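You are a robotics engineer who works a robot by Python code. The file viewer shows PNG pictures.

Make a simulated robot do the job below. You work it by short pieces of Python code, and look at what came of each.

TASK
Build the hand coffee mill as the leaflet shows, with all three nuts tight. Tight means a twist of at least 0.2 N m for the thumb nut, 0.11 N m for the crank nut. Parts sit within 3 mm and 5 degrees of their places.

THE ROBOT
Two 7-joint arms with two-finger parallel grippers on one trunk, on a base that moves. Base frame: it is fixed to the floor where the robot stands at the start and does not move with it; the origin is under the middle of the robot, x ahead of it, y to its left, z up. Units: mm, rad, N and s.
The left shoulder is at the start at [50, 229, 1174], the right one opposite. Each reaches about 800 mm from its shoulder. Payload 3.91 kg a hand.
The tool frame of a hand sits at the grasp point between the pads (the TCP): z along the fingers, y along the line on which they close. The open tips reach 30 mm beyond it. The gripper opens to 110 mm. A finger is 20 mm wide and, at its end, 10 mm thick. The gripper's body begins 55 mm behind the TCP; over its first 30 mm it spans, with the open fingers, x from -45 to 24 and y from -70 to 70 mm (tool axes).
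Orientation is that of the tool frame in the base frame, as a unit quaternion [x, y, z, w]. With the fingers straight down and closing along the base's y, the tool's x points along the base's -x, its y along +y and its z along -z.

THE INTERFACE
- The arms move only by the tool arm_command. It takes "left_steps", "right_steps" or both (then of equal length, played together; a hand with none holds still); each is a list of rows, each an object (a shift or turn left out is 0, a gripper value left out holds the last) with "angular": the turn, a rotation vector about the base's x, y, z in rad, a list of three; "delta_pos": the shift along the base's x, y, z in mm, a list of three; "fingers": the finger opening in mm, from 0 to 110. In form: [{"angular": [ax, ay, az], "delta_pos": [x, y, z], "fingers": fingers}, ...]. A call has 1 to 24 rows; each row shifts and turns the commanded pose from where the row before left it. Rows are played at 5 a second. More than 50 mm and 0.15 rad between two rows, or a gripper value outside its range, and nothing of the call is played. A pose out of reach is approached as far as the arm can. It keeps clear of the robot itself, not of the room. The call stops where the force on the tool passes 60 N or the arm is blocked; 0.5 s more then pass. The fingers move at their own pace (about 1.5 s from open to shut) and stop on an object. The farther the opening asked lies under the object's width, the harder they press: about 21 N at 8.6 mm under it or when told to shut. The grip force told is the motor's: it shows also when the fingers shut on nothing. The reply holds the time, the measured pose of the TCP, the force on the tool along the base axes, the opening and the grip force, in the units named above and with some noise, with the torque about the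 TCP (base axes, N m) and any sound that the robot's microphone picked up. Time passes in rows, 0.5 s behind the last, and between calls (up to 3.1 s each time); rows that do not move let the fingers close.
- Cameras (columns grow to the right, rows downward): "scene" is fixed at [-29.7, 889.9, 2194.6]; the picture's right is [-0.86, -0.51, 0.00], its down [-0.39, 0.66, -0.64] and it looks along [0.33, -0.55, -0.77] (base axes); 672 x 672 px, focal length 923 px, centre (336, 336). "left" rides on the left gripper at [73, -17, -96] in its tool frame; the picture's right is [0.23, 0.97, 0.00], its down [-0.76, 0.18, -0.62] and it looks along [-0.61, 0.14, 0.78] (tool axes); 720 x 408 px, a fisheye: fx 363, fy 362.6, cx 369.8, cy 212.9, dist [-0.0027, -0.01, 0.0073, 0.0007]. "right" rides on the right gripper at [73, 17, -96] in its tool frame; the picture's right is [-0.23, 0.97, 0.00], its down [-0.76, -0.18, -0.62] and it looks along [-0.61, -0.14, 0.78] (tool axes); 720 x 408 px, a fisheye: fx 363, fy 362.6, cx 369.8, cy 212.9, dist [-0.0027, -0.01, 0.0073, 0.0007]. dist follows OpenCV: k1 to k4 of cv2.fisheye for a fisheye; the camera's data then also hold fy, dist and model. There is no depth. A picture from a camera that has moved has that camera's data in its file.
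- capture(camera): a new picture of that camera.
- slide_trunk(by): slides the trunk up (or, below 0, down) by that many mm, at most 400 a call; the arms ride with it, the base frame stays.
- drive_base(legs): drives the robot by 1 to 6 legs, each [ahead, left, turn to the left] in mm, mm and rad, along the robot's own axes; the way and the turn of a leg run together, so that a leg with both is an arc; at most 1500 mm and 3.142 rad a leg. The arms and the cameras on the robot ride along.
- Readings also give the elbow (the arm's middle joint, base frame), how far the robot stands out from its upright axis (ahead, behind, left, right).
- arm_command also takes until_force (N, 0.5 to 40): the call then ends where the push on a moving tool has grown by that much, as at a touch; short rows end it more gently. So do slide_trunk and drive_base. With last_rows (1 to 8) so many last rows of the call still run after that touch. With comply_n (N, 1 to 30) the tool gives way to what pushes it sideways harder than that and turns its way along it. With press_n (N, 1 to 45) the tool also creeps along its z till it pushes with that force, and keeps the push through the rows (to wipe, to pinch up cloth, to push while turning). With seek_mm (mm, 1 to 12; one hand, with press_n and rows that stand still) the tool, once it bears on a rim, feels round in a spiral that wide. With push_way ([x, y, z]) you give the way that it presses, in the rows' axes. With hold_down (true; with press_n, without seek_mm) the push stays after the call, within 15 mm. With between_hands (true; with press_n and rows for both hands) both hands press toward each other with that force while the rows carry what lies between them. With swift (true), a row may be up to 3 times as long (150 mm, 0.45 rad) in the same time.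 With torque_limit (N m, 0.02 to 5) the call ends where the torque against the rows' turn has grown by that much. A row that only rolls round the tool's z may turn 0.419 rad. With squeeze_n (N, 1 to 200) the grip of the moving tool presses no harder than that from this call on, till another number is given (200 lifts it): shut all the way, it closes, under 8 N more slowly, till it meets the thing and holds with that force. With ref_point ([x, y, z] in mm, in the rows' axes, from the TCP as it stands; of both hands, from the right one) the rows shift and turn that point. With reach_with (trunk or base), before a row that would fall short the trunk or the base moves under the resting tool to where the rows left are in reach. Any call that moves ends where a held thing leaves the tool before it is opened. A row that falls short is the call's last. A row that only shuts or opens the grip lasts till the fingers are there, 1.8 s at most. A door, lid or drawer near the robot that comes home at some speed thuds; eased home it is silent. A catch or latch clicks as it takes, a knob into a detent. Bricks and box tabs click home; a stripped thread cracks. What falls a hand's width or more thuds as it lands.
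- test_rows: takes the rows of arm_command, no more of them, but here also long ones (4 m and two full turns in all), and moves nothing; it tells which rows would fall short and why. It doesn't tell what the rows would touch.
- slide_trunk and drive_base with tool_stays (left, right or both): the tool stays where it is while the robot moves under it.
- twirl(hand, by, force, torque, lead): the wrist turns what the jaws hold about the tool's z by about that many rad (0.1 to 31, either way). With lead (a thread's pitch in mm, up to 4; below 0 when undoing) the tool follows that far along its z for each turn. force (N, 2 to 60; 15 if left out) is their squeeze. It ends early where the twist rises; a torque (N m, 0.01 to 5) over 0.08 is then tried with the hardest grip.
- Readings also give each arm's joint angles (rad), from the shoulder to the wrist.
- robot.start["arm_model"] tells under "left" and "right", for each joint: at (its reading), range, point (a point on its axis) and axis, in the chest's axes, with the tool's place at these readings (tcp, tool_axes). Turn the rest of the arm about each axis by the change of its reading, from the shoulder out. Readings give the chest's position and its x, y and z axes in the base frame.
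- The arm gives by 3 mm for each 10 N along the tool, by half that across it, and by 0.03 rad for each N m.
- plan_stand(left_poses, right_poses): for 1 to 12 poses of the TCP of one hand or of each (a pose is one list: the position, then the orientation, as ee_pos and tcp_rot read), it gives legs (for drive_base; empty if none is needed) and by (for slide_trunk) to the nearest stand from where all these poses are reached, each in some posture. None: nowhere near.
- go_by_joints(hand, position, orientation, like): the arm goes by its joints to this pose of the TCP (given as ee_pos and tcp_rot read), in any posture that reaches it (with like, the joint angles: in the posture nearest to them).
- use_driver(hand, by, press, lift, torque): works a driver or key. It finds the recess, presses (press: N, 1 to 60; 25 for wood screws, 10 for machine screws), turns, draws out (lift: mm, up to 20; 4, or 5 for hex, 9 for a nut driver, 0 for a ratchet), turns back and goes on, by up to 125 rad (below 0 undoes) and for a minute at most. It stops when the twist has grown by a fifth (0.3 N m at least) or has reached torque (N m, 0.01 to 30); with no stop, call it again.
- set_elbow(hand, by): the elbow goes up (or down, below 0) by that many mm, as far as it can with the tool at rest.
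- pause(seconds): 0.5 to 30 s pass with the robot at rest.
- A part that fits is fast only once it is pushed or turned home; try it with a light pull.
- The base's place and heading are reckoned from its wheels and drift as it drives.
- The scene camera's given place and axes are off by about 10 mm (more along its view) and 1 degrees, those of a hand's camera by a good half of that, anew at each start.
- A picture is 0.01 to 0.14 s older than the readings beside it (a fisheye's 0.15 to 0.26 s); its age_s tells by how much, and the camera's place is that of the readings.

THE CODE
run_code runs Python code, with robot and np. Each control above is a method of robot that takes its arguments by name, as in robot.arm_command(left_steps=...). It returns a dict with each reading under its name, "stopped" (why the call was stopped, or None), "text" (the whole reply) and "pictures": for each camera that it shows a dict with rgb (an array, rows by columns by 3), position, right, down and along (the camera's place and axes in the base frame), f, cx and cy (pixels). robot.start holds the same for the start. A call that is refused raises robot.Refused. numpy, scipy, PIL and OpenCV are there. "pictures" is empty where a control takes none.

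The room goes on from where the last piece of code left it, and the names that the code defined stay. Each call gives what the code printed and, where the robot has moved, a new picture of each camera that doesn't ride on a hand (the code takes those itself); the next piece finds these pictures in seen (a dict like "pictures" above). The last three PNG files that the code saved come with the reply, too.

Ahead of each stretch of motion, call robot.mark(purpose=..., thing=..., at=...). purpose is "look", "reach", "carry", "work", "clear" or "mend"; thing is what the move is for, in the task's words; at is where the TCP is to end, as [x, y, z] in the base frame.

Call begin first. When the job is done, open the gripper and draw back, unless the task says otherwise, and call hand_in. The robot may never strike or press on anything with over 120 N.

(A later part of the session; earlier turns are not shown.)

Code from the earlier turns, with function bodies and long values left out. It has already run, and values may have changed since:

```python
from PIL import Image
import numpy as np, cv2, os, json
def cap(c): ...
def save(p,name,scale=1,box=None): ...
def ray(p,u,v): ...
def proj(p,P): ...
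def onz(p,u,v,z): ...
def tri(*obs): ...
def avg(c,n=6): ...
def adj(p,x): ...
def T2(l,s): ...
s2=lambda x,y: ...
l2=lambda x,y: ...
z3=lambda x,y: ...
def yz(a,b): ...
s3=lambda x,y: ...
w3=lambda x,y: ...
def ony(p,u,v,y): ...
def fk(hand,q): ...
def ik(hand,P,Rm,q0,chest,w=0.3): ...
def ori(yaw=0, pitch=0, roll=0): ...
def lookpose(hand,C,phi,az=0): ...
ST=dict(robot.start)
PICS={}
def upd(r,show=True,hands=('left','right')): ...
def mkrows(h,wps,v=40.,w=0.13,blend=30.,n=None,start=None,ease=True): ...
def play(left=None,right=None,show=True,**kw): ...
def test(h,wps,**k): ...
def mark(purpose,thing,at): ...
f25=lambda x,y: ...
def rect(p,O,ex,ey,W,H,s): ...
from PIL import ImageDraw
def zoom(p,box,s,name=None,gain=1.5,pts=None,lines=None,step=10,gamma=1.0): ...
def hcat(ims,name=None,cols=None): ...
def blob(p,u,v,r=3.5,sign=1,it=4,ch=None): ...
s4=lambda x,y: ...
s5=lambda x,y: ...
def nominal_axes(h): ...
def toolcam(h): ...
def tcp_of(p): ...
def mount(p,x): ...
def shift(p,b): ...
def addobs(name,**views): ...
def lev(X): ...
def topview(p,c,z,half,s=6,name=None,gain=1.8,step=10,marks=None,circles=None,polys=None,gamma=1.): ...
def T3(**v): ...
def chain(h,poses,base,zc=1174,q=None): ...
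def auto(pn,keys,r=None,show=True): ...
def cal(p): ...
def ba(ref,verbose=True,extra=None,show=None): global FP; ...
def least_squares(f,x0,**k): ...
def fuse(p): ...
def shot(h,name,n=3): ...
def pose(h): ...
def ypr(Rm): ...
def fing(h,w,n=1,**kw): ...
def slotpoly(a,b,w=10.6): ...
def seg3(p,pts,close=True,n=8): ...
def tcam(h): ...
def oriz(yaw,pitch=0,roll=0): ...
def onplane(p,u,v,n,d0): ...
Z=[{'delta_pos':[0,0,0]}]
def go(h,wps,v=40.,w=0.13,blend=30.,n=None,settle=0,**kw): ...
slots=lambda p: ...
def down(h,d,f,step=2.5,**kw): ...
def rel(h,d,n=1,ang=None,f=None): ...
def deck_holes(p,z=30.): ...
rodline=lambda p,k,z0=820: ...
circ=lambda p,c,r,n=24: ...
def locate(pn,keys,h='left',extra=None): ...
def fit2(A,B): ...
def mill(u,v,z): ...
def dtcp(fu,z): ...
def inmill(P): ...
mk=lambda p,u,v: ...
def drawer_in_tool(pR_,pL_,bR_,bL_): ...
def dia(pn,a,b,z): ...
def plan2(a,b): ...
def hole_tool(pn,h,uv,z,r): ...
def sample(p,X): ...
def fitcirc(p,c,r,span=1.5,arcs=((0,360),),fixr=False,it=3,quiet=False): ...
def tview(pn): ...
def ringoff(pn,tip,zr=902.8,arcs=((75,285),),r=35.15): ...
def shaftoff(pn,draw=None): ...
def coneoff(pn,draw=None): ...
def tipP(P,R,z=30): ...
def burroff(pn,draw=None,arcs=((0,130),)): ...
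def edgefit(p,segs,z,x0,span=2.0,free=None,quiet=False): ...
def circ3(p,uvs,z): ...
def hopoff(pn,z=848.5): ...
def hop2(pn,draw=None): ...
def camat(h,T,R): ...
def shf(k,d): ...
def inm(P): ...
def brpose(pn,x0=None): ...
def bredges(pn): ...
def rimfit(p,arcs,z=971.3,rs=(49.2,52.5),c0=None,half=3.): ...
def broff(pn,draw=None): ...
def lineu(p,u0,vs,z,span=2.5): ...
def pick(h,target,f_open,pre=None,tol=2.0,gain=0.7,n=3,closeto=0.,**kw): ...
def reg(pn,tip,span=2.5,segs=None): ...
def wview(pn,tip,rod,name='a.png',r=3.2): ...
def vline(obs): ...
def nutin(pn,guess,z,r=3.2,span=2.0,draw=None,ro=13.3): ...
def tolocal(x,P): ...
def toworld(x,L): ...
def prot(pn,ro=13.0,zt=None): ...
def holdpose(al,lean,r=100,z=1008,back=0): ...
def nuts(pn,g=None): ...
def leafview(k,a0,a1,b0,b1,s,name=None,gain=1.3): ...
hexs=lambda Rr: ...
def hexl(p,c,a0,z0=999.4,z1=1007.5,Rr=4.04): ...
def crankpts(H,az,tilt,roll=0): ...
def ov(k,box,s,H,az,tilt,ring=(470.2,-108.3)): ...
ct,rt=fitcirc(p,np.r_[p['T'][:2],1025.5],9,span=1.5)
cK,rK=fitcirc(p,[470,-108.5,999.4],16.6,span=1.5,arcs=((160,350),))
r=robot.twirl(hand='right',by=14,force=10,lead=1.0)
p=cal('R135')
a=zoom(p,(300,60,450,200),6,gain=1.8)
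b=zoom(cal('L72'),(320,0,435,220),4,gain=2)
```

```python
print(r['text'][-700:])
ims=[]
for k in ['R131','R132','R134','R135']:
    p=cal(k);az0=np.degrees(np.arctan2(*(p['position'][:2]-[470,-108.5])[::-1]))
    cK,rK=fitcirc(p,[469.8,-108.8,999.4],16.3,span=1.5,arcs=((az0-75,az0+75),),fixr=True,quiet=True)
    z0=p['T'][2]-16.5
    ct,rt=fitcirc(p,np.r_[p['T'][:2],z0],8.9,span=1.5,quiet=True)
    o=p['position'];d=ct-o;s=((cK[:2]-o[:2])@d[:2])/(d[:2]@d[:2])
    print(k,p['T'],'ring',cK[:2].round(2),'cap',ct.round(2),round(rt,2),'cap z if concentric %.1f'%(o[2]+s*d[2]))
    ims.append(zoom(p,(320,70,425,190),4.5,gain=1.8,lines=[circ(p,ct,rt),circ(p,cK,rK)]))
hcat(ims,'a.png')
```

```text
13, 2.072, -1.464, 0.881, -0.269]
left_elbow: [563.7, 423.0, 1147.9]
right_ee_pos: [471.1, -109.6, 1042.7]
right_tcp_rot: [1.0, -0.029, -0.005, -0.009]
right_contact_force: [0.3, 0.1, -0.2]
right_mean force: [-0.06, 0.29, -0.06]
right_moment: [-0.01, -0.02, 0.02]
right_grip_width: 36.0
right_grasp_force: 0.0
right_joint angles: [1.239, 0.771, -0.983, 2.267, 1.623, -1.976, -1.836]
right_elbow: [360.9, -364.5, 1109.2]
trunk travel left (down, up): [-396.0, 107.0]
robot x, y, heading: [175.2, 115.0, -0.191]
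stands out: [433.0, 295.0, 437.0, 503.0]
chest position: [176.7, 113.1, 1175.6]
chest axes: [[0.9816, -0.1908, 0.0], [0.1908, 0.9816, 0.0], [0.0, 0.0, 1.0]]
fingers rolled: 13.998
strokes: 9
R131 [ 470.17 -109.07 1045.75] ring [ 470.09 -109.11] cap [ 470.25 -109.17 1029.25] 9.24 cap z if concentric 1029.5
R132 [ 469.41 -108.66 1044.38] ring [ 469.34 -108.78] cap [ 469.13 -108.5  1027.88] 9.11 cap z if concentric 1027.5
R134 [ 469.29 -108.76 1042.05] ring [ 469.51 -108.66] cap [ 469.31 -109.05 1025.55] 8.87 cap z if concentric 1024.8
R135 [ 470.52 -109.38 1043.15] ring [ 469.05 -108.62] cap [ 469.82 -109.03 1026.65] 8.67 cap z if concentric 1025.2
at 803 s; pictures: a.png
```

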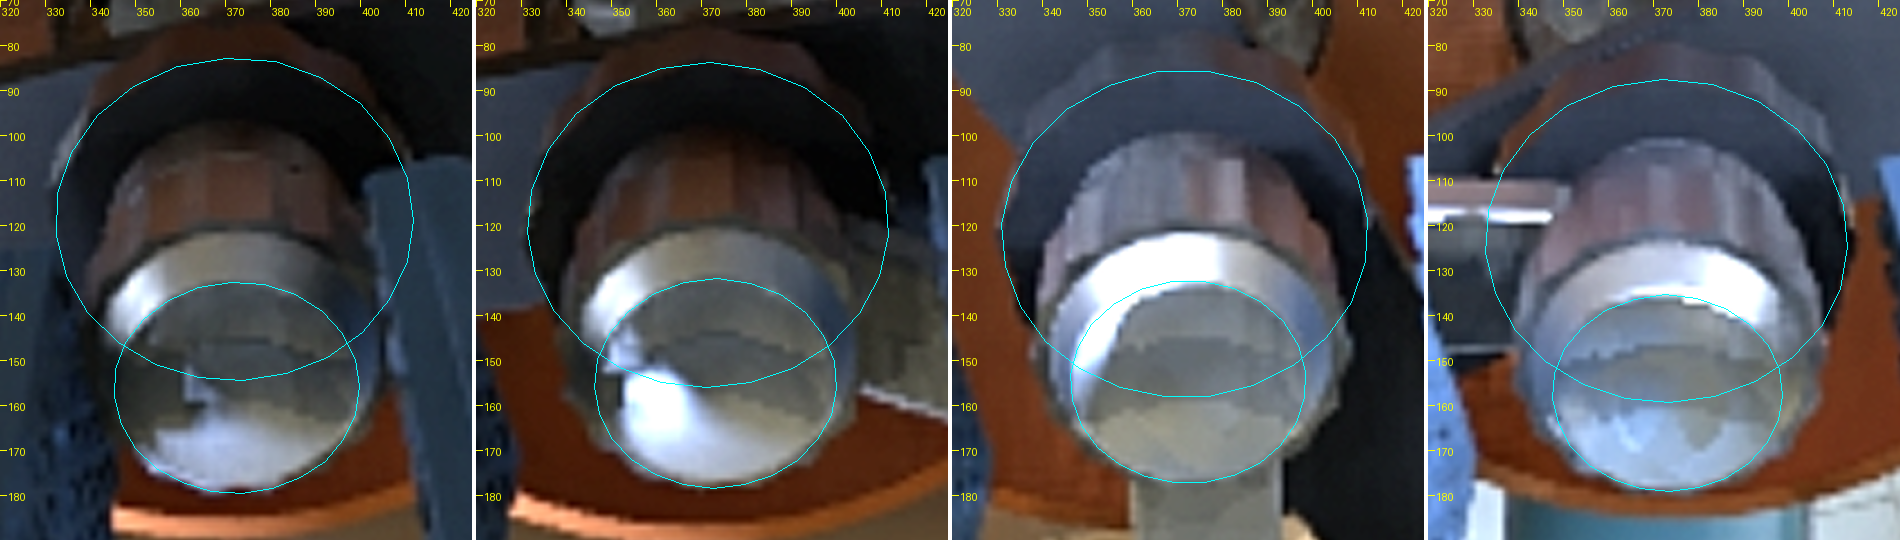

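```python
T0,R0=pose('right');yw=ypr(R0)[0]
rv=(ori(yw)*R0.inv()).as_rotvec()
# straighten about the fingertips so that they stay centred on the nut
r=play(right=[{'delta_pos':[-0.9,0.5,-1.8],'angular':list(rv)}]+Z+[{'fingers':0.}]+Z*3,squeeze_n=200.)
M0=np.array(ST['right_moment'])
r=play(right=rel('right',[0,0,0],8,ang=[0,0,-0.12]),torque_limit=0.18)
Ms=[]
r=robot.pause(seconds=0.6);upd(r)
```

```text
t 805.0 stopped: None
  right [ 469.1 -108.4 1039. ] ypr [176.6   0.1  -0.1] F [-0.2, 0.5, -0.3] M [0.02, 0.01, 0.03] w 23.1 g 21.4
     elbow [364.6, -365.3, 1115.8] q [ 1.25  0.78 -1.01  2.28  1.61 -1.96 -1.83]
  * left_mean force : [-0.09, -0.2, -0.34]
  * right_mean force : [-0.07, 0.24, -0.05]
  * right joints allow a turn about the tool's z of : [4.712, -1.047]
  base [175.2, 115.0, -0.191] chest [176.7, 113.1, 1175.9] out [431.0, 295.0, 437.0, 504.0]
t 807.5 stopped: None
  right [ 468.  -108.9 1039.1] ypr [169.9   0.5  -0. ] F [1.7, -0.4, 0.2] M [0.03, -0.05, 0.02] w 23.1 g 20.9
     elbow [355.4, -379.1, 1165.1] q [ 1.48  0.85 -1.27  2.29  1.67 -1.78 -1.72]
  * right joints allow a turn about the tool's z of : [4.712, -1.222]
  base [175.2, 115.0, -0.191] chest [177.7, 112.6, 1178.0] out [428.0, 295.0, 437.0, 515.0]
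t 808.2 stopped: None
  left [ 507.1    1.8 1021.6] ypr [71.  43.  -0.2] F [-0.8, 0.5, 0.5] M [0.01, -0.03, -0.08] w 13.7 g 8.2
     elbow [562.2, 426.3, 1149.3] q [ 1.46  0.57 -1.52  2.07 -1.47  0.88 -0.27]
  right [ 468.1 -108.9 1039.2] ypr [170.    0.3  -0.1] F [0.8, -0.9, -0.5] M [-0.03, 0.0, 0.04] w 23.0 g 20.9
     elbow [355.2, -383.0, 1164.2] q [ 1.48  0.85 -1.27  2.29  1.67 -1.78 -1.72]
  * left_mean force : [-0.45, 1.26, 0.03]
  * right_mean force : [1.02, -1.02, -0.1]
  base [175.2, 115.0, -0.191] chest [177.8, 112.7, 1177.7] out [428.0, 295.0, 437.0, 515.0]
at 808 s; pictures: scene
```

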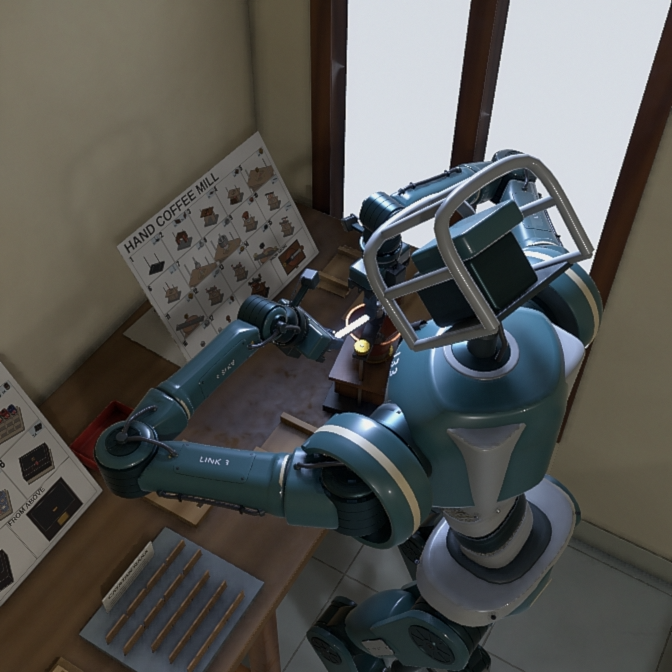

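```python
shot('right','R136',6)
r=play(right=rel('right',[0,0,0],12,ang=[0,0,-0.30])+Z*2,torque_limit=0.18)
print(ST['left_contact_force'],ST['left_moment'])
shot('right','R137',6);shot('left','L73',6)
ims=[topview(PICS[k],(469.5,-108.7),999.4,26,s=12,gain=2.0,step=10) for k in ('R135','R136','R137')];hcat(ims,'a.png')
ims=[zoom(PICS[k],(330,0,400,70),8,gain=2.5) for k in ('L69','L72','L73')];hcat(ims,'b.png')
```

```text
t 811.8 stopped: None
  right [ 468.5 -107.8 1041.5] ypr [152.7   0.3  -0.2] F [1.3, 1.2, -0.8] M [-0.02, -0.03, 0.02] w 23.0 g 21.3
     elbow [354.1, -380.2, 1165.6] q [ 1.48  0.85 -1.27  2.29  1.68 -1.78 -1.42]
  * left_mean force : [-0.53, -0.73, 0.09]
  * right_mean force : [0.91, 0.64, -0.1]
  * right joints allow a turn about the tool's z of : [4.363, -1.571]
  base [175.2, 115.0, -0.191] chest [178.0, 112.6, 1177.7] out [420.0, 295.0, 437.0, 516.0]
[-0.8, -1.0, 0.1] [-0.06, 0.04, -0.03]
at 812 s; pictures: scene, a.png, b.png
```

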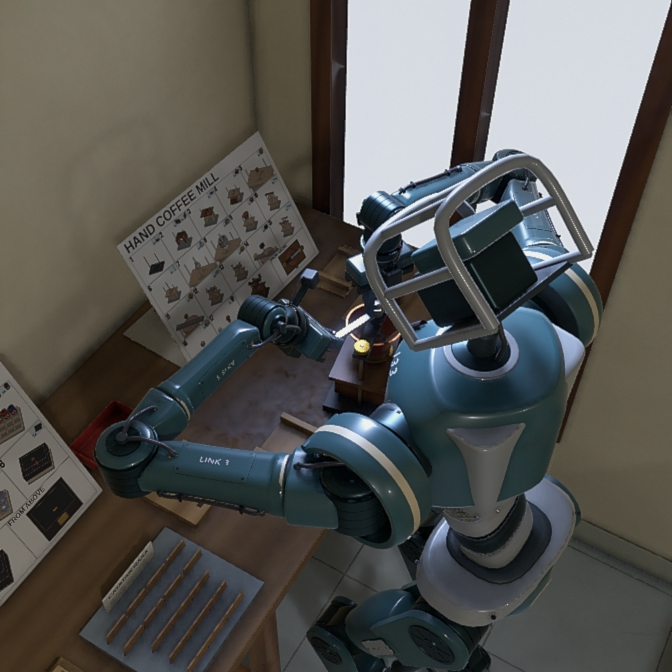

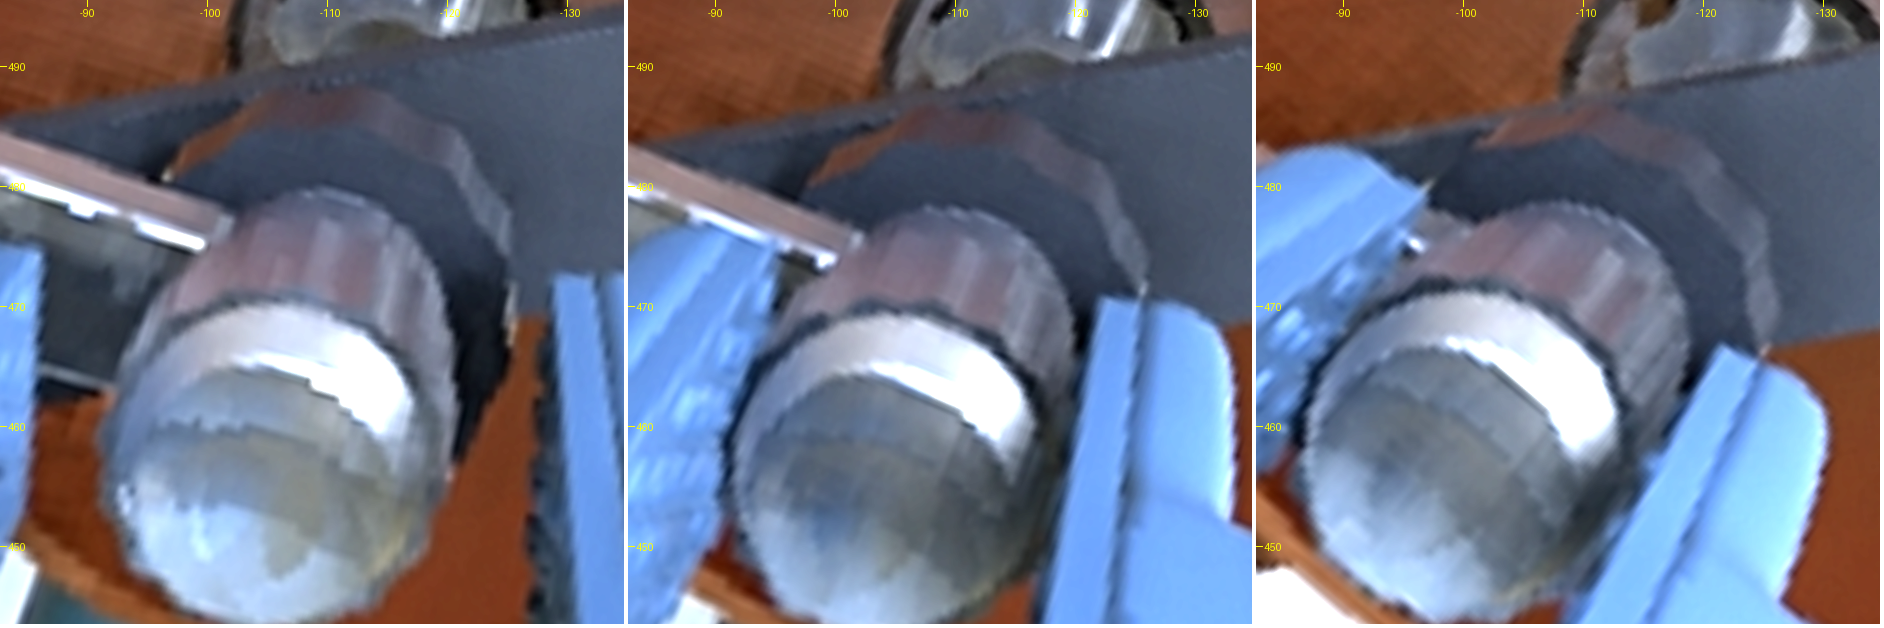

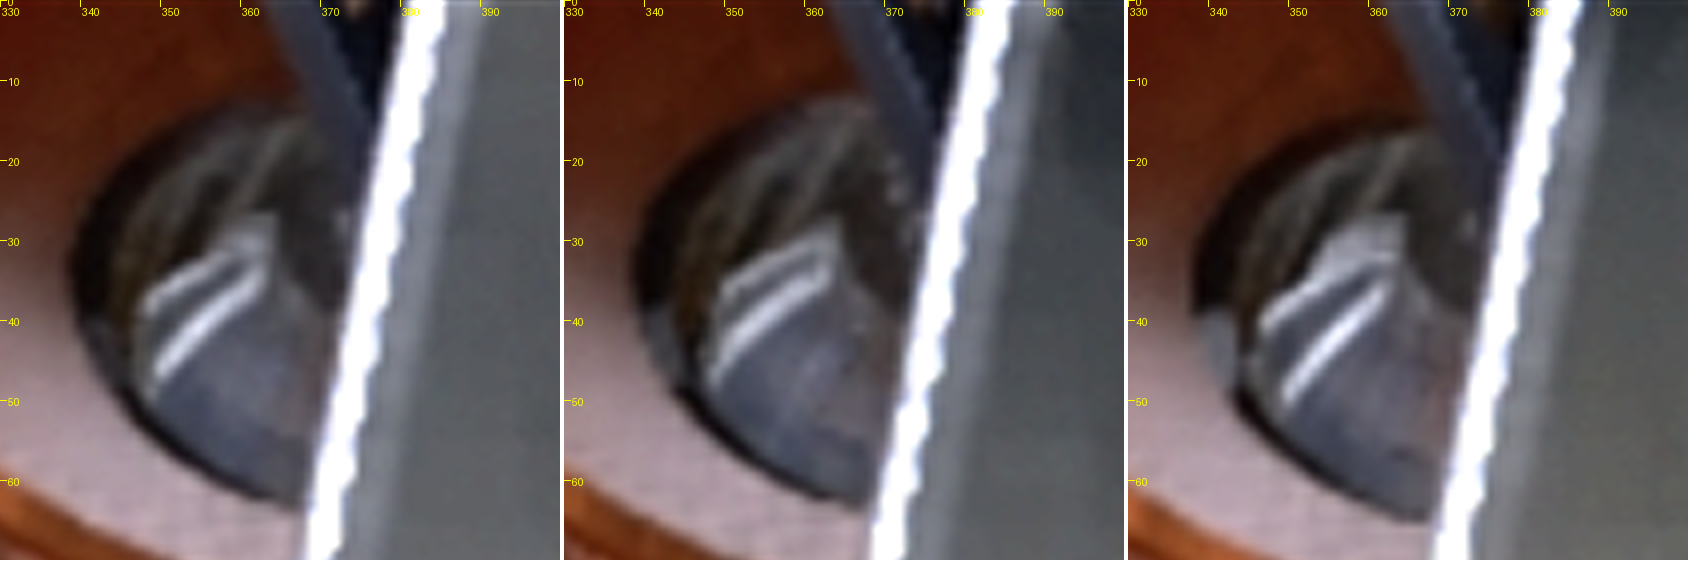

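```python
def polar(k,c,z,r0=10,r1=22,s=14):
    p=cal(k);az0=np.degrees(np.arctan2(*(p['position'][:2]-c[:2])[::-1]))
    th=np.radians(np.arange(-90,90,0.125));rr=np.arange(r1,r0,-1/s)
    th=th+np.radians(AZ0)
    X=np.stack([c[0]+np.outer(rr,np.cos(th)),c[1]+np.outer(rr,np.sin(th)),np.full((len(rr),len(th)),z)],-1)
    uv=proj(p,X).astype(np.float32);a=cv2.remap(p['rgb'],uv[...,0],uv[...,1],cv2.INTER_CUBIC)
    im=Image.fromarray(np.clip(a*2.2,0,255).astype(np.uint8));d=ImageDraw.Draw(im)
    for t in range(-90,90,10): d.line([((t+90)*8,0),((t+90)*8,8)],fill='yellow');d.text(((t+90)*8+2,8),str(AZ0+t),fill='yellow')
    d.text((2,30),k,fill='lime');return im
AZ0=-20;ims=[]
for k in ('R135','R136','R137'):
    p=cal(k);az0=np.degrees(np.arctan2(*(p['position'][:2]-[470,-108.5])[::-1]))
    cK,rK=fitcirc(p,[468.6,-108.8,999.4],16.3,span=1.5,arcs=((az0-50,az0+50),),fixr=True);print(p['T'])
    ims.append(polar(k,cK,999.4))
hcat(ims,'a.png',cols=1)
hcat([zoom(PICS[k],(315,60,430,190),5.5,gain=1.8) for k in ('R135','R136','R137')],'b.png')
```

```text
circle [ 468.84 -108.81  999.4 ] r 16.30 n 25 med 0.15
[ 470.52 -109.38 1043.15]
circle [ 467.39 -108.69  999.4 ] r 16.30 n 25 med 0.13
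[ 467.67 -108.97 1039.55]
circle [ 467.59 -107.74  999.4 ] r 16.30 n 25 med 0.18
[ 468.45 -108.47 1041.52]
at 812 s; pictures: a.png, b.png
```

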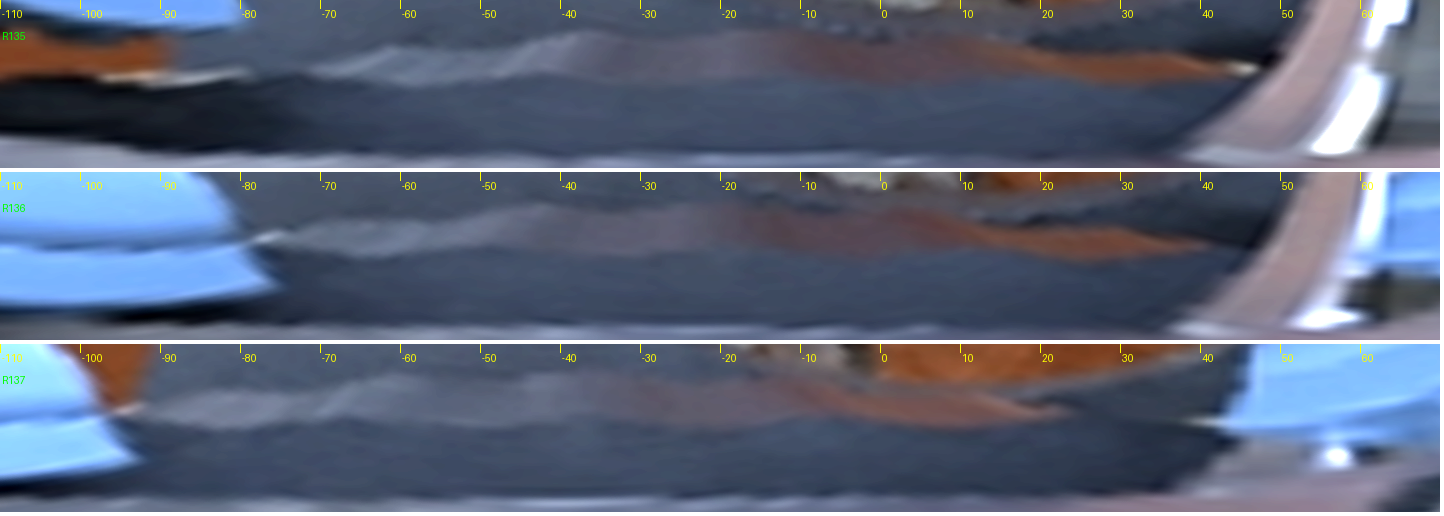

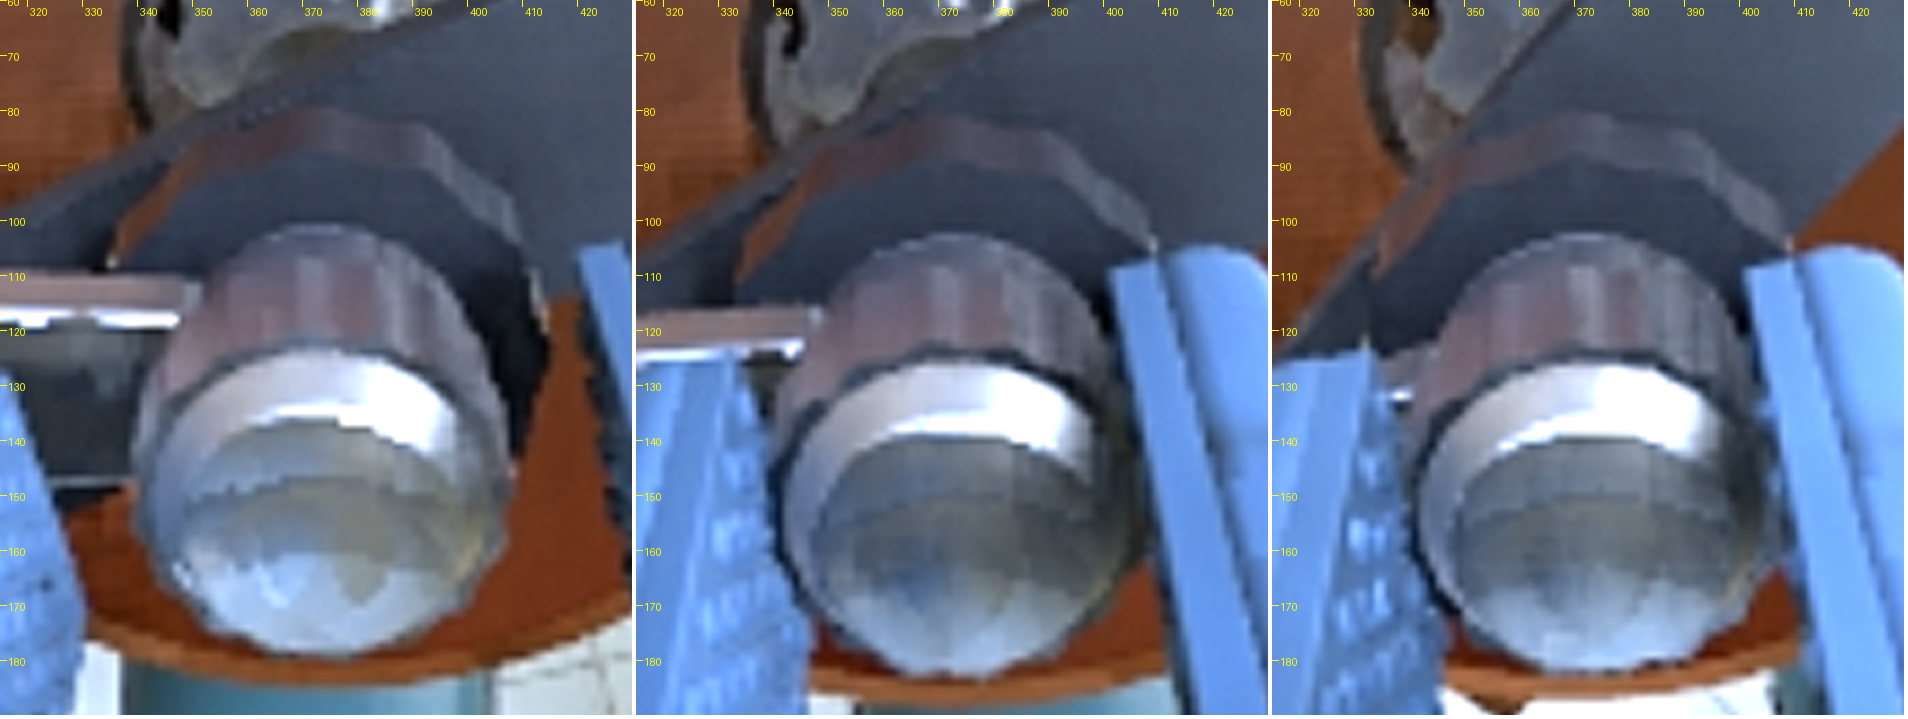

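```python
r=play(right=rel('right',[0.8,0,-1.2],20,ang=[0,0,-1.2])+Z*3,torque_limit=0.15)
print(ST['left_contact_force'],ST['left_moment'])
shot('right','R138',8);shot('left','L74',6)
hcat([zoom(PICS[k],(300,40,445,200),5.5,gain=1.8) for k in ('R137','R138')],'b.png')
```

```text
t 817.7 stopped: None
  right [ 467.8 -110.  1040.9] ypr [83.7  0.1 -0.2] F [-0.4, -0.9, 3.3] M [0.03, 0.04, -0.02] w 22.8 g 20.9
     elbow [351.8, -378.7, 1170.8] q [ 1.52  0.85 -1.31  2.28  1.7  -1.76 -0.22]
  * left_mean force : [0.1, 0.97, -1.21]
  * right_mean force : [-0.47, -0.61, 2.7]
  * right joints allow a turn about the tool's z of : [3.142, -2.793]
  base [175.2, 115.0, -0.191] chest [176.5, 113.2, 1176.2] out [411.0, 295.0, 437.0, 515.0]
[0.3, 0.8, -1.3] [0.08, 0.01, 0.01]
at 818 s; pictures: scene, b.png
```

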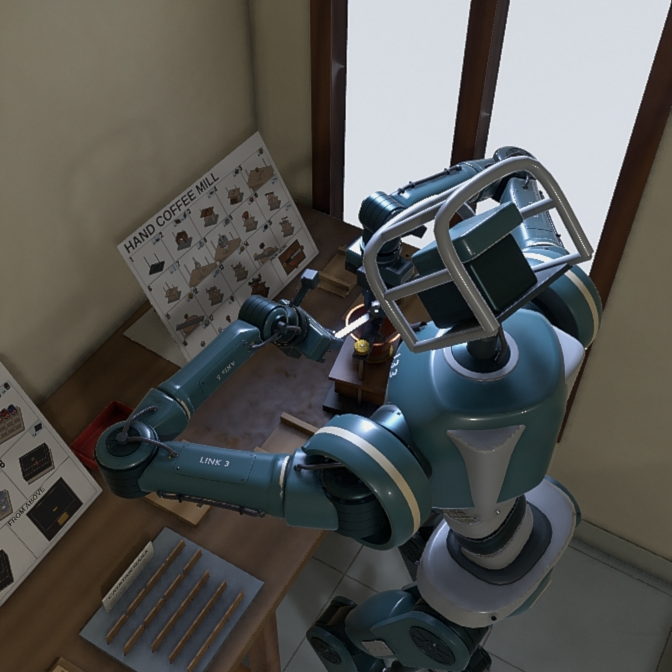

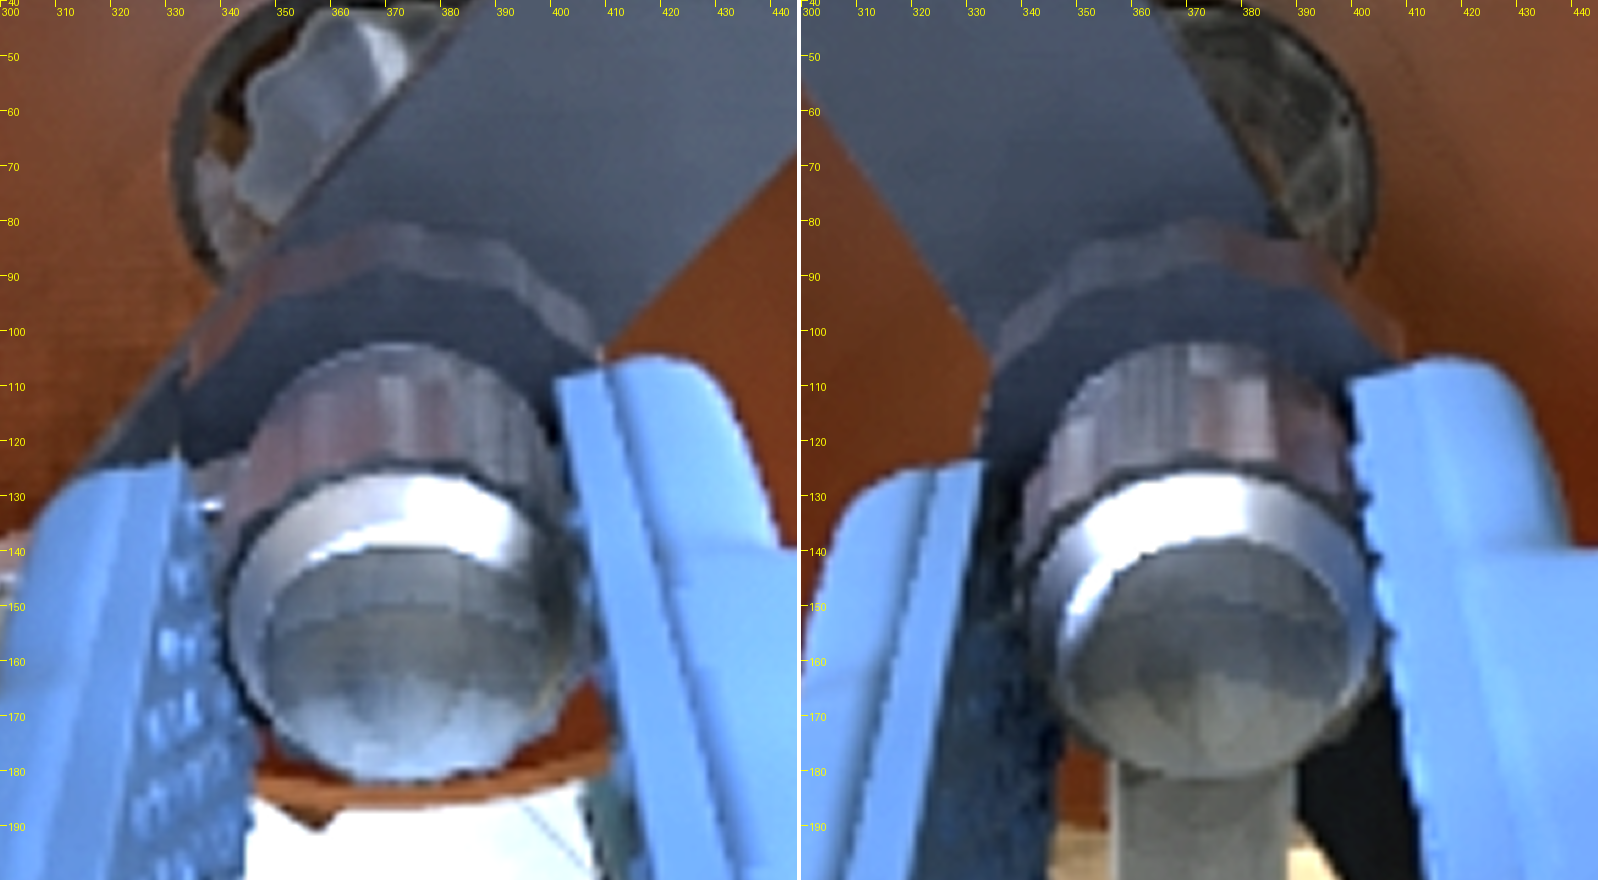

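```python
def lobes(k,c0,z=999.4,half=55,N=12,r0=16.3,show=False,span=1.8):
    p=cal(k);az0=np.degrees(np.arctan2(*(p['position'][:2]-np.array(c0[:2]))[::-1]))
    c=np.r_[c0[:2],z]
    th=np.radians(np.arange(az0-half,az0+half,1.0));best=None
    c,_=fitcirc(p,c,r0,span=1.5,arcs=((az0-half,az0+half),),fixr=True,quiet=True)
    t=np.arange(-span*.6,span*.6,.04)
    X=np.stack([c[0]+np.outer(np.cos(th),r0+t),c[1]+np.outer(np.sin(th),r0+t),np.full((len(th),len(t)),z)],-1)
    a=np.sqrt(np.clip(sample(p,X),0,None)+4);a=cv2.GaussianBlur(a,(0,0),sigmaX=4,sigmaY=1.5)
    gm=np.linalg.norm(np.gradient(a,axis=1),axis=2);j=gm.argmax(1);w=gm.max(1);w=np.minimum(w/np.median(w),1)*((j>0)&(j<len(t)-1))
    A=np.stack([np.ones_like(th),np.cos(th),np.sin(th),np.cos(N*th),np.sin(N*th)],1)
    x=np.linalg.lstsq(A*w[:,None],t[j]*w,rcond=None)[0];res=np.std((A@x-t[j])*w)
    ph=np.degrees(np.arctan2(x[4],x[3]))/N%(360/N)
    return round(ph,1),round(float(np.hypot(x[3],x[4])),2),round(float(res),2),c[:2].round(1)
for k in ['R108','R111','R112','R117','R118','R119','R120','R121','R128','R129','R130','R131','R132','R133','R134','R135','R136','R137','R138']:
    c0=PICS[k]['T'] if k in('R135','R136','R137','R138','R133','R134','R132') else [470,-108.5]
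    print(k,'yaw %.1f'%ypr(PICS[k]['R'])[0],lobes(k,c0),lobes(k,c0,N=11)[1],lobes(k,c0,N=13)[1],lobes(k,c0,N=14)[1])
```

```text
R108 yaw 10.9 (14.4, 0.32, 0.12, array([ 470.4, -108.2])) 0.3 0.23 0.14
R111 yaw 10.9 (14.2, 0.35, 0.18, array([ 470.5, -108.4])) 0.43 0.16 0.06
R112 yaw 11.0 (15.0, 0.34, 0.07, array([ 470.5, -109.2])) 0.28 0.26 0.14
R117 yaw 74.2 (14.1, 0.36, 0.13, array([ 469.4, -109.2])) 0.37 0.24 0.14
R118 yaw 74.2 (13.7, 0.36, 0.1, array([ 469.5, -109.2])) 0.34 0.28 0.13
R119 yaw 71.4 (13.4, 0.33, 0.15, array([ 470.1, -107.8])) 0.32 0.23 0.16
R120 yaw 71.4 (12.8, 0.35, 0.13, array([ 470.3, -108.5])) 0.34 0.25 0.13
R121 yaw 71.4 (13.4, 0.36, 0.13, array([ 469.9, -108.7])) 0.33 0.26 0.14
R128 yaw 10.1 (17.5, 0.32, 0.2, array([ 469.8, -108.1])) 0.31 0.3 0.16
R129 yaw 10.1 (13.9, 0.33, 0.16, array([ 469.2, -109.1])) 0.28 0.28 0.19
R130 yaw 10.2 (14.3, 0.43, 0.13, array([ 470.1, -108.3])) 0.38 0.39 0.3
R131 yaw 10.2 (14.4, 0.38, 0.06, array([ 470. , -109.3])) 0.33 0.29 0.16
R132 yaw 13.6 (3.7, 0.42, 0.07, array([ 469.5, -108.3])) 0.37 0.36 0.23
R133 yaw 79.7 (1.7, 0.4, 0.1, array([ 469.8, -109.1])) 0.38 0.31 0.08
R134 yaw 79.7 (1.9, 0.41, 0.1, array([ 469.7, -108.7])) 0.35 0.36 0.18
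R135 yaw 176.6 (18.2, 0.33, 0.13, array([ 472.1, -109.7])) 0.27 0.33 0.23
R136 yaw 170.0 (13.0, 0.39, 0.07, array([ 467.2, -109.1])) 0.34 0.33 0.12
R137 yaw 152.7 (24.4, 0.37, 0.08, array([ 467.5, -107.9])) 0.33 0.29 0.13
R138 yaw 83.7 (9.9, 0.39, 0.09, array([ 469.6, -108.7])) 0.37 0.26 0.12
at 818 s; pictures: none, as the robot has not moved
```

```python
ims=[]
for k in ['L46','L53','R108','R131','R132','R134','R135','R136','R137','R138','L69','L74']:
    im=topview(PICS[k],(470,-108.7),925,24,s=9,gain=2.2,step=10);ImageDraw.Draw(im).text((30,20),k,fill='lime');ims.append(im)
hcat(ims,'a.png',cols=4)
```

```text
at 818 s; pictures: a.png
```

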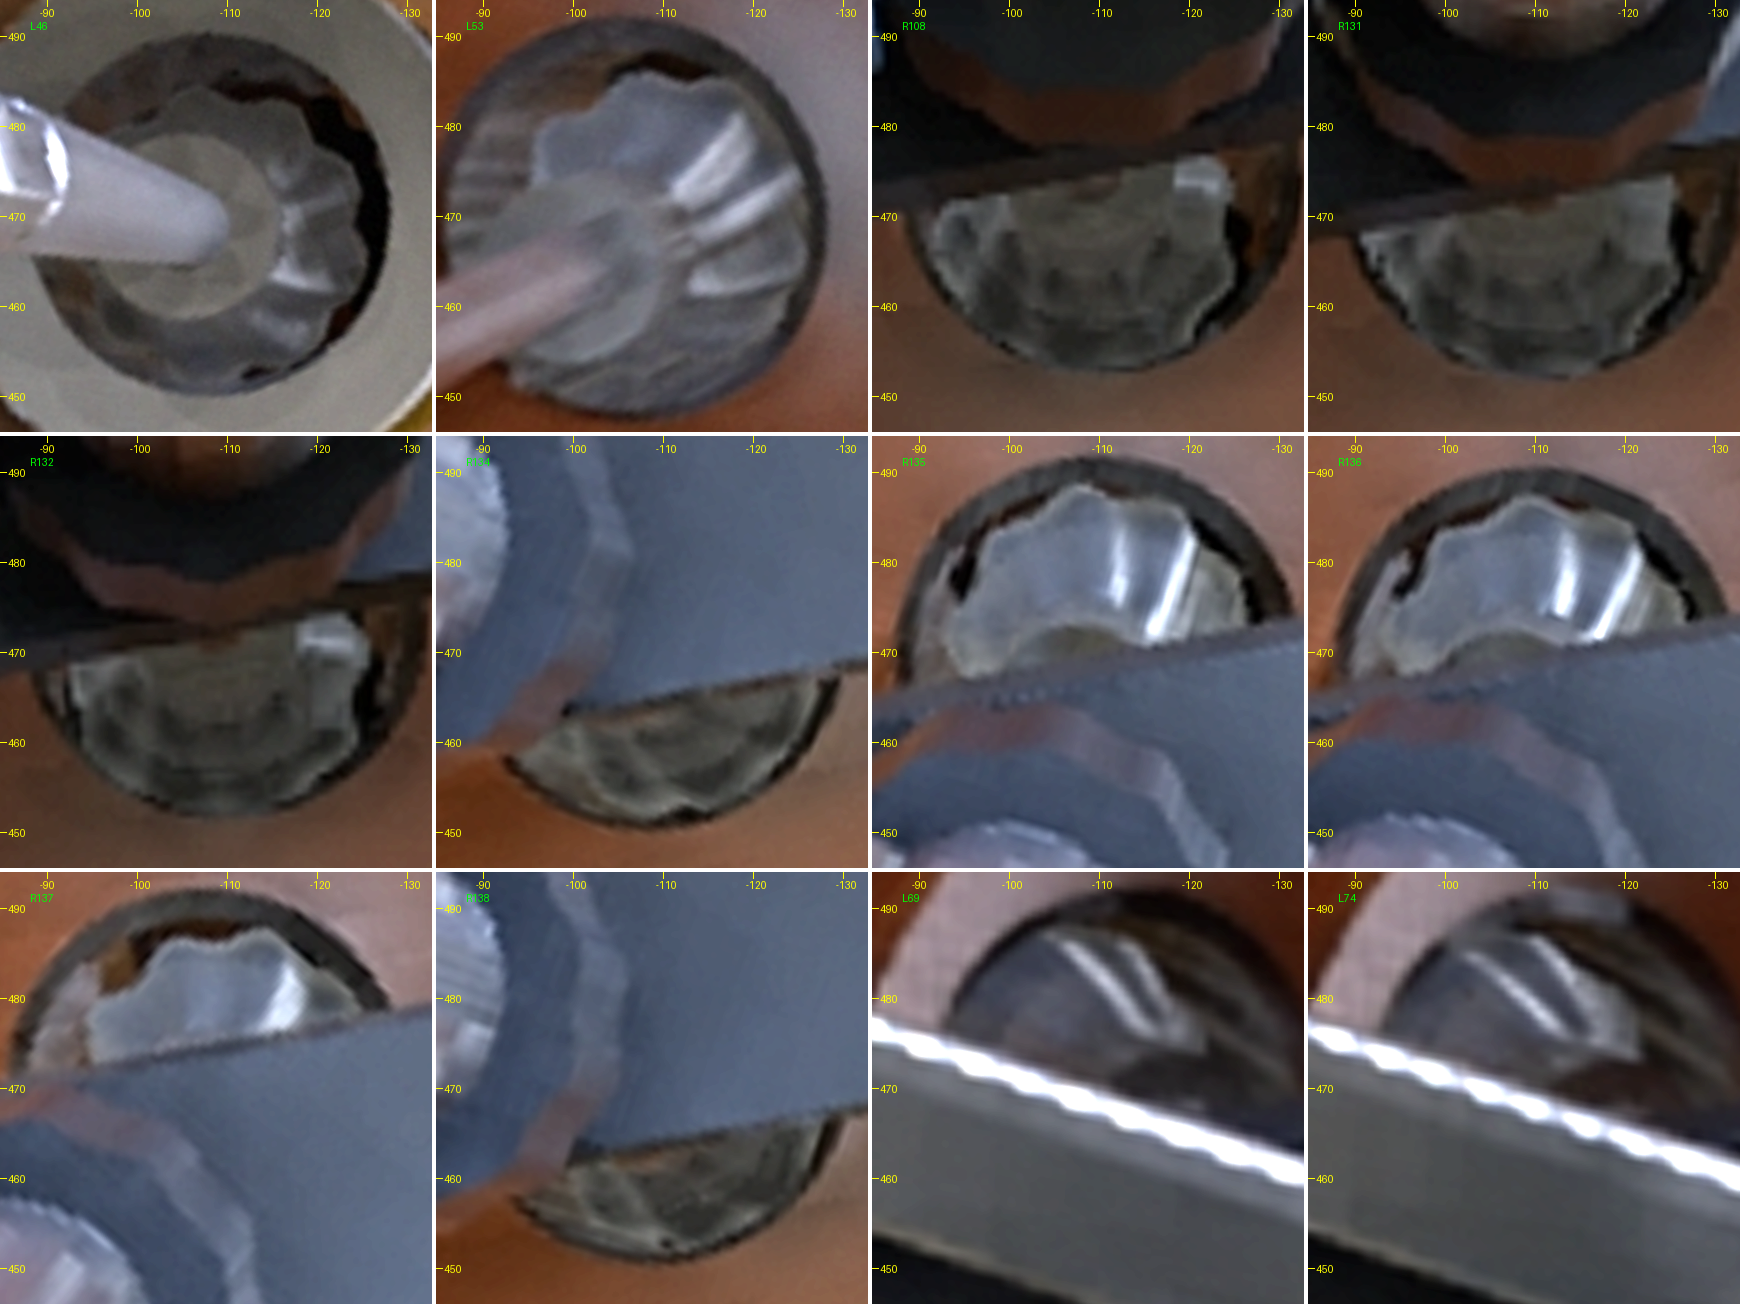

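```python
mark('mend','crank',[469.8,-108.5,1037.4])
r=play(right=rel('right',[1.5,1.0,1.0],12,ang=[0,0,np.radians(-86.1)])+Z*3,torque_limit=0.2)
shot('right','R139',8);shot('left','L75',6)
print(PICS['R139']['T'],ypr(PICS['R139']['R']),lobes('R139',PICS['R139']['T']),ST['left_contact_force'])
zoom(PICS['R139'],(290,40,460,200),6,gain=1.8,name='a.png')
```

```text
t 821.6 stopped: None
  right [ 469.7 -108.3 1040.4] ypr [-2.8  0.7 -0.4] F [-1.6, -3.2, -1.8] M [-0.16, -0.05, 0.02] w 22.8 g 20.8
     elbow [353.4, -379.2, 1185.4] q [ 1.59  0.85 -1.38  2.27  1.72 -1.73  1.28]
  * left_mean force : [1.4, 3.16, -0.41]
  * right_mean force : [-0.91, -3.24, -1.81]
  * right joints allow a turn about the tool's z of : [1.745, -4.189]
  base [175.2, 115.0, -0.191] chest [176.7, 113.0, 1175.7] out [412.0, 295.0, 438.0, 513.0]
[ 469.83 -107.99 1040.91] [-2.77  0.57 -0.39] (15.2, 0.42, 0.08, array([ 470.4, -108.2])) [1.6, 4.1, -0.8]
at 822 s; pictures: scene, a.png
```

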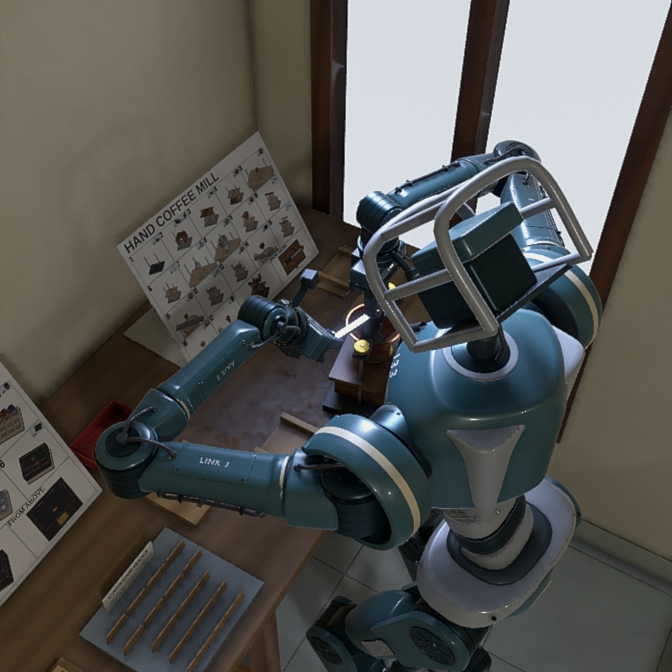

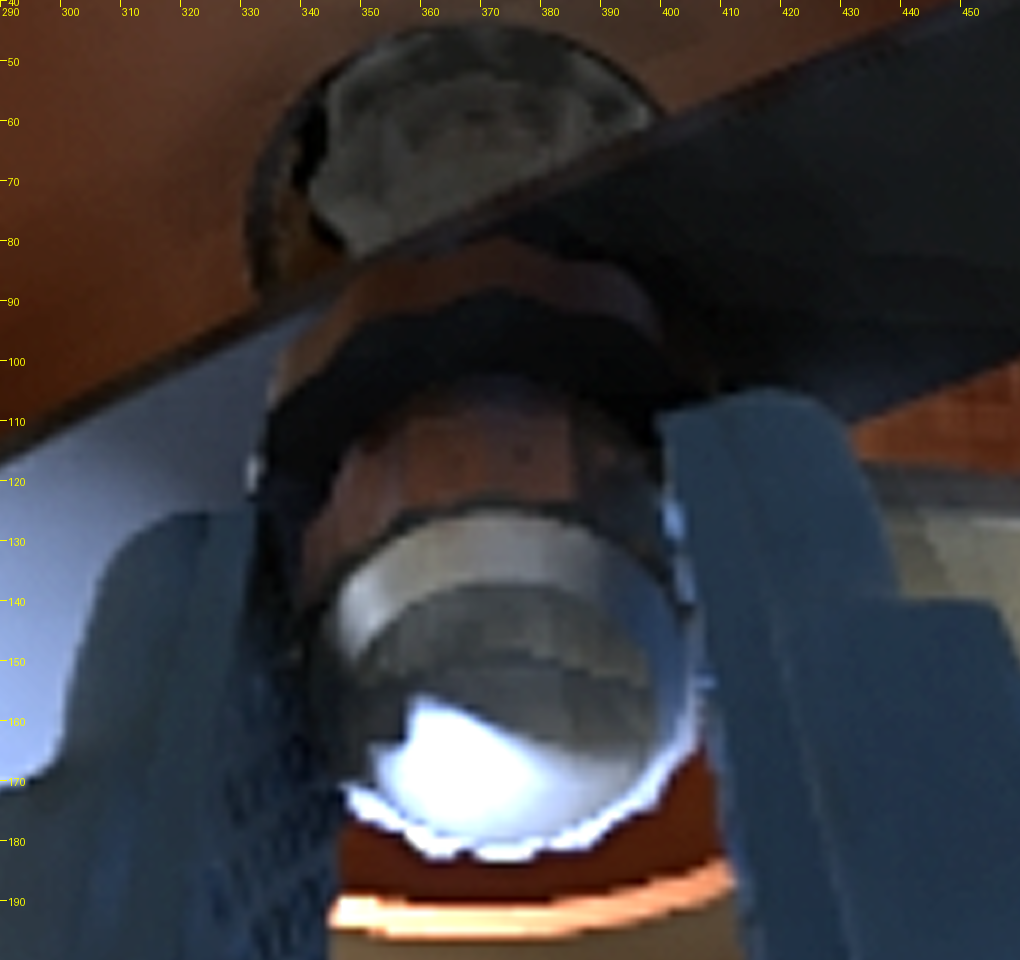

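```python
r=play(right=[{'fingers':27.},{'delta_pos':[0,-1.0,0]}],show=False)
r=down('right',8,3.,step=1.5)
T1=pose('right')[0]
r=play(right=Z*10,press_n=18.)
print(T1,pose('right')[0],ST['left_contact_force'])
shot('right','R140',8);shot('left','L76',6)
print(lobes('R140',PICS['R140']['T']))
hcat([zoom(PICS[k],(300,60,480,200),5,gain=2) for k in ('R139','R140')],'a.png')
```

```text
t 824.4 stopped: stopped in row 4 (right hand): the force on the tool changed by as much as was asked; the commanded pose now lies on the row's line, as far along as the tool got
  right [ 470.5 -107.7 1038.5] ypr [-2.4  0.1 -0.1] F [-0.9, 0.2, 0.7] M [0.01, -0.03, -0.04] w 26.5 g 0.1
     elbow [353.2, -382.6, 1181.5] q [ 1.58  0.86 -1.38  2.27  1.71 -1.72  1.27]
  * right joints allow a turn about the tool's z of : [1.745, -4.189]
  * stopped in row 4 (right hand) : the force on the tool changed by as much as was asked; the commanded pose now lies on the row's line, as far along as the tool got
  base [175.2, 115.0, -0.191] chest [176.5, 113.1, 1175.7] out [412.0, 295.0, 437.0, 514.0]
t 826.5 stopped: None
  right [ 468.2 -108.4 1037.8] ypr [-2.3 -0.1  0.5] F [-1.0, -0.6, 16.7] M [0.25, 0.01, 0.04] w 26.5 g 0.1
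     elbow [351.7, -381.6, 1180.4] q [ 1.58  0.87 -1.38  2.28  1.7  -1.71  1.26]
  * left_mean force : [0.73, 1.03, -2.35]
  * right_mean force : [-1.53, -0.15, 16.64]
  * right joints allow a turn about the tool's z of : [1.745, -4.189]
  base [175.2, 115.0, -0.191] chest [176.1, 114.4, 1175.1] out [411.0, 295.0, 437.0, 516.0]
[ 470.7  -107.95 1038.01] [ 468.88 -108.59 1037.76] [0.5, 1.2, -3.0]
(14.6, 0.37, 0.09, array([ 468.3, -108.5]))
at 827 s; pictures: scene, a.png
```

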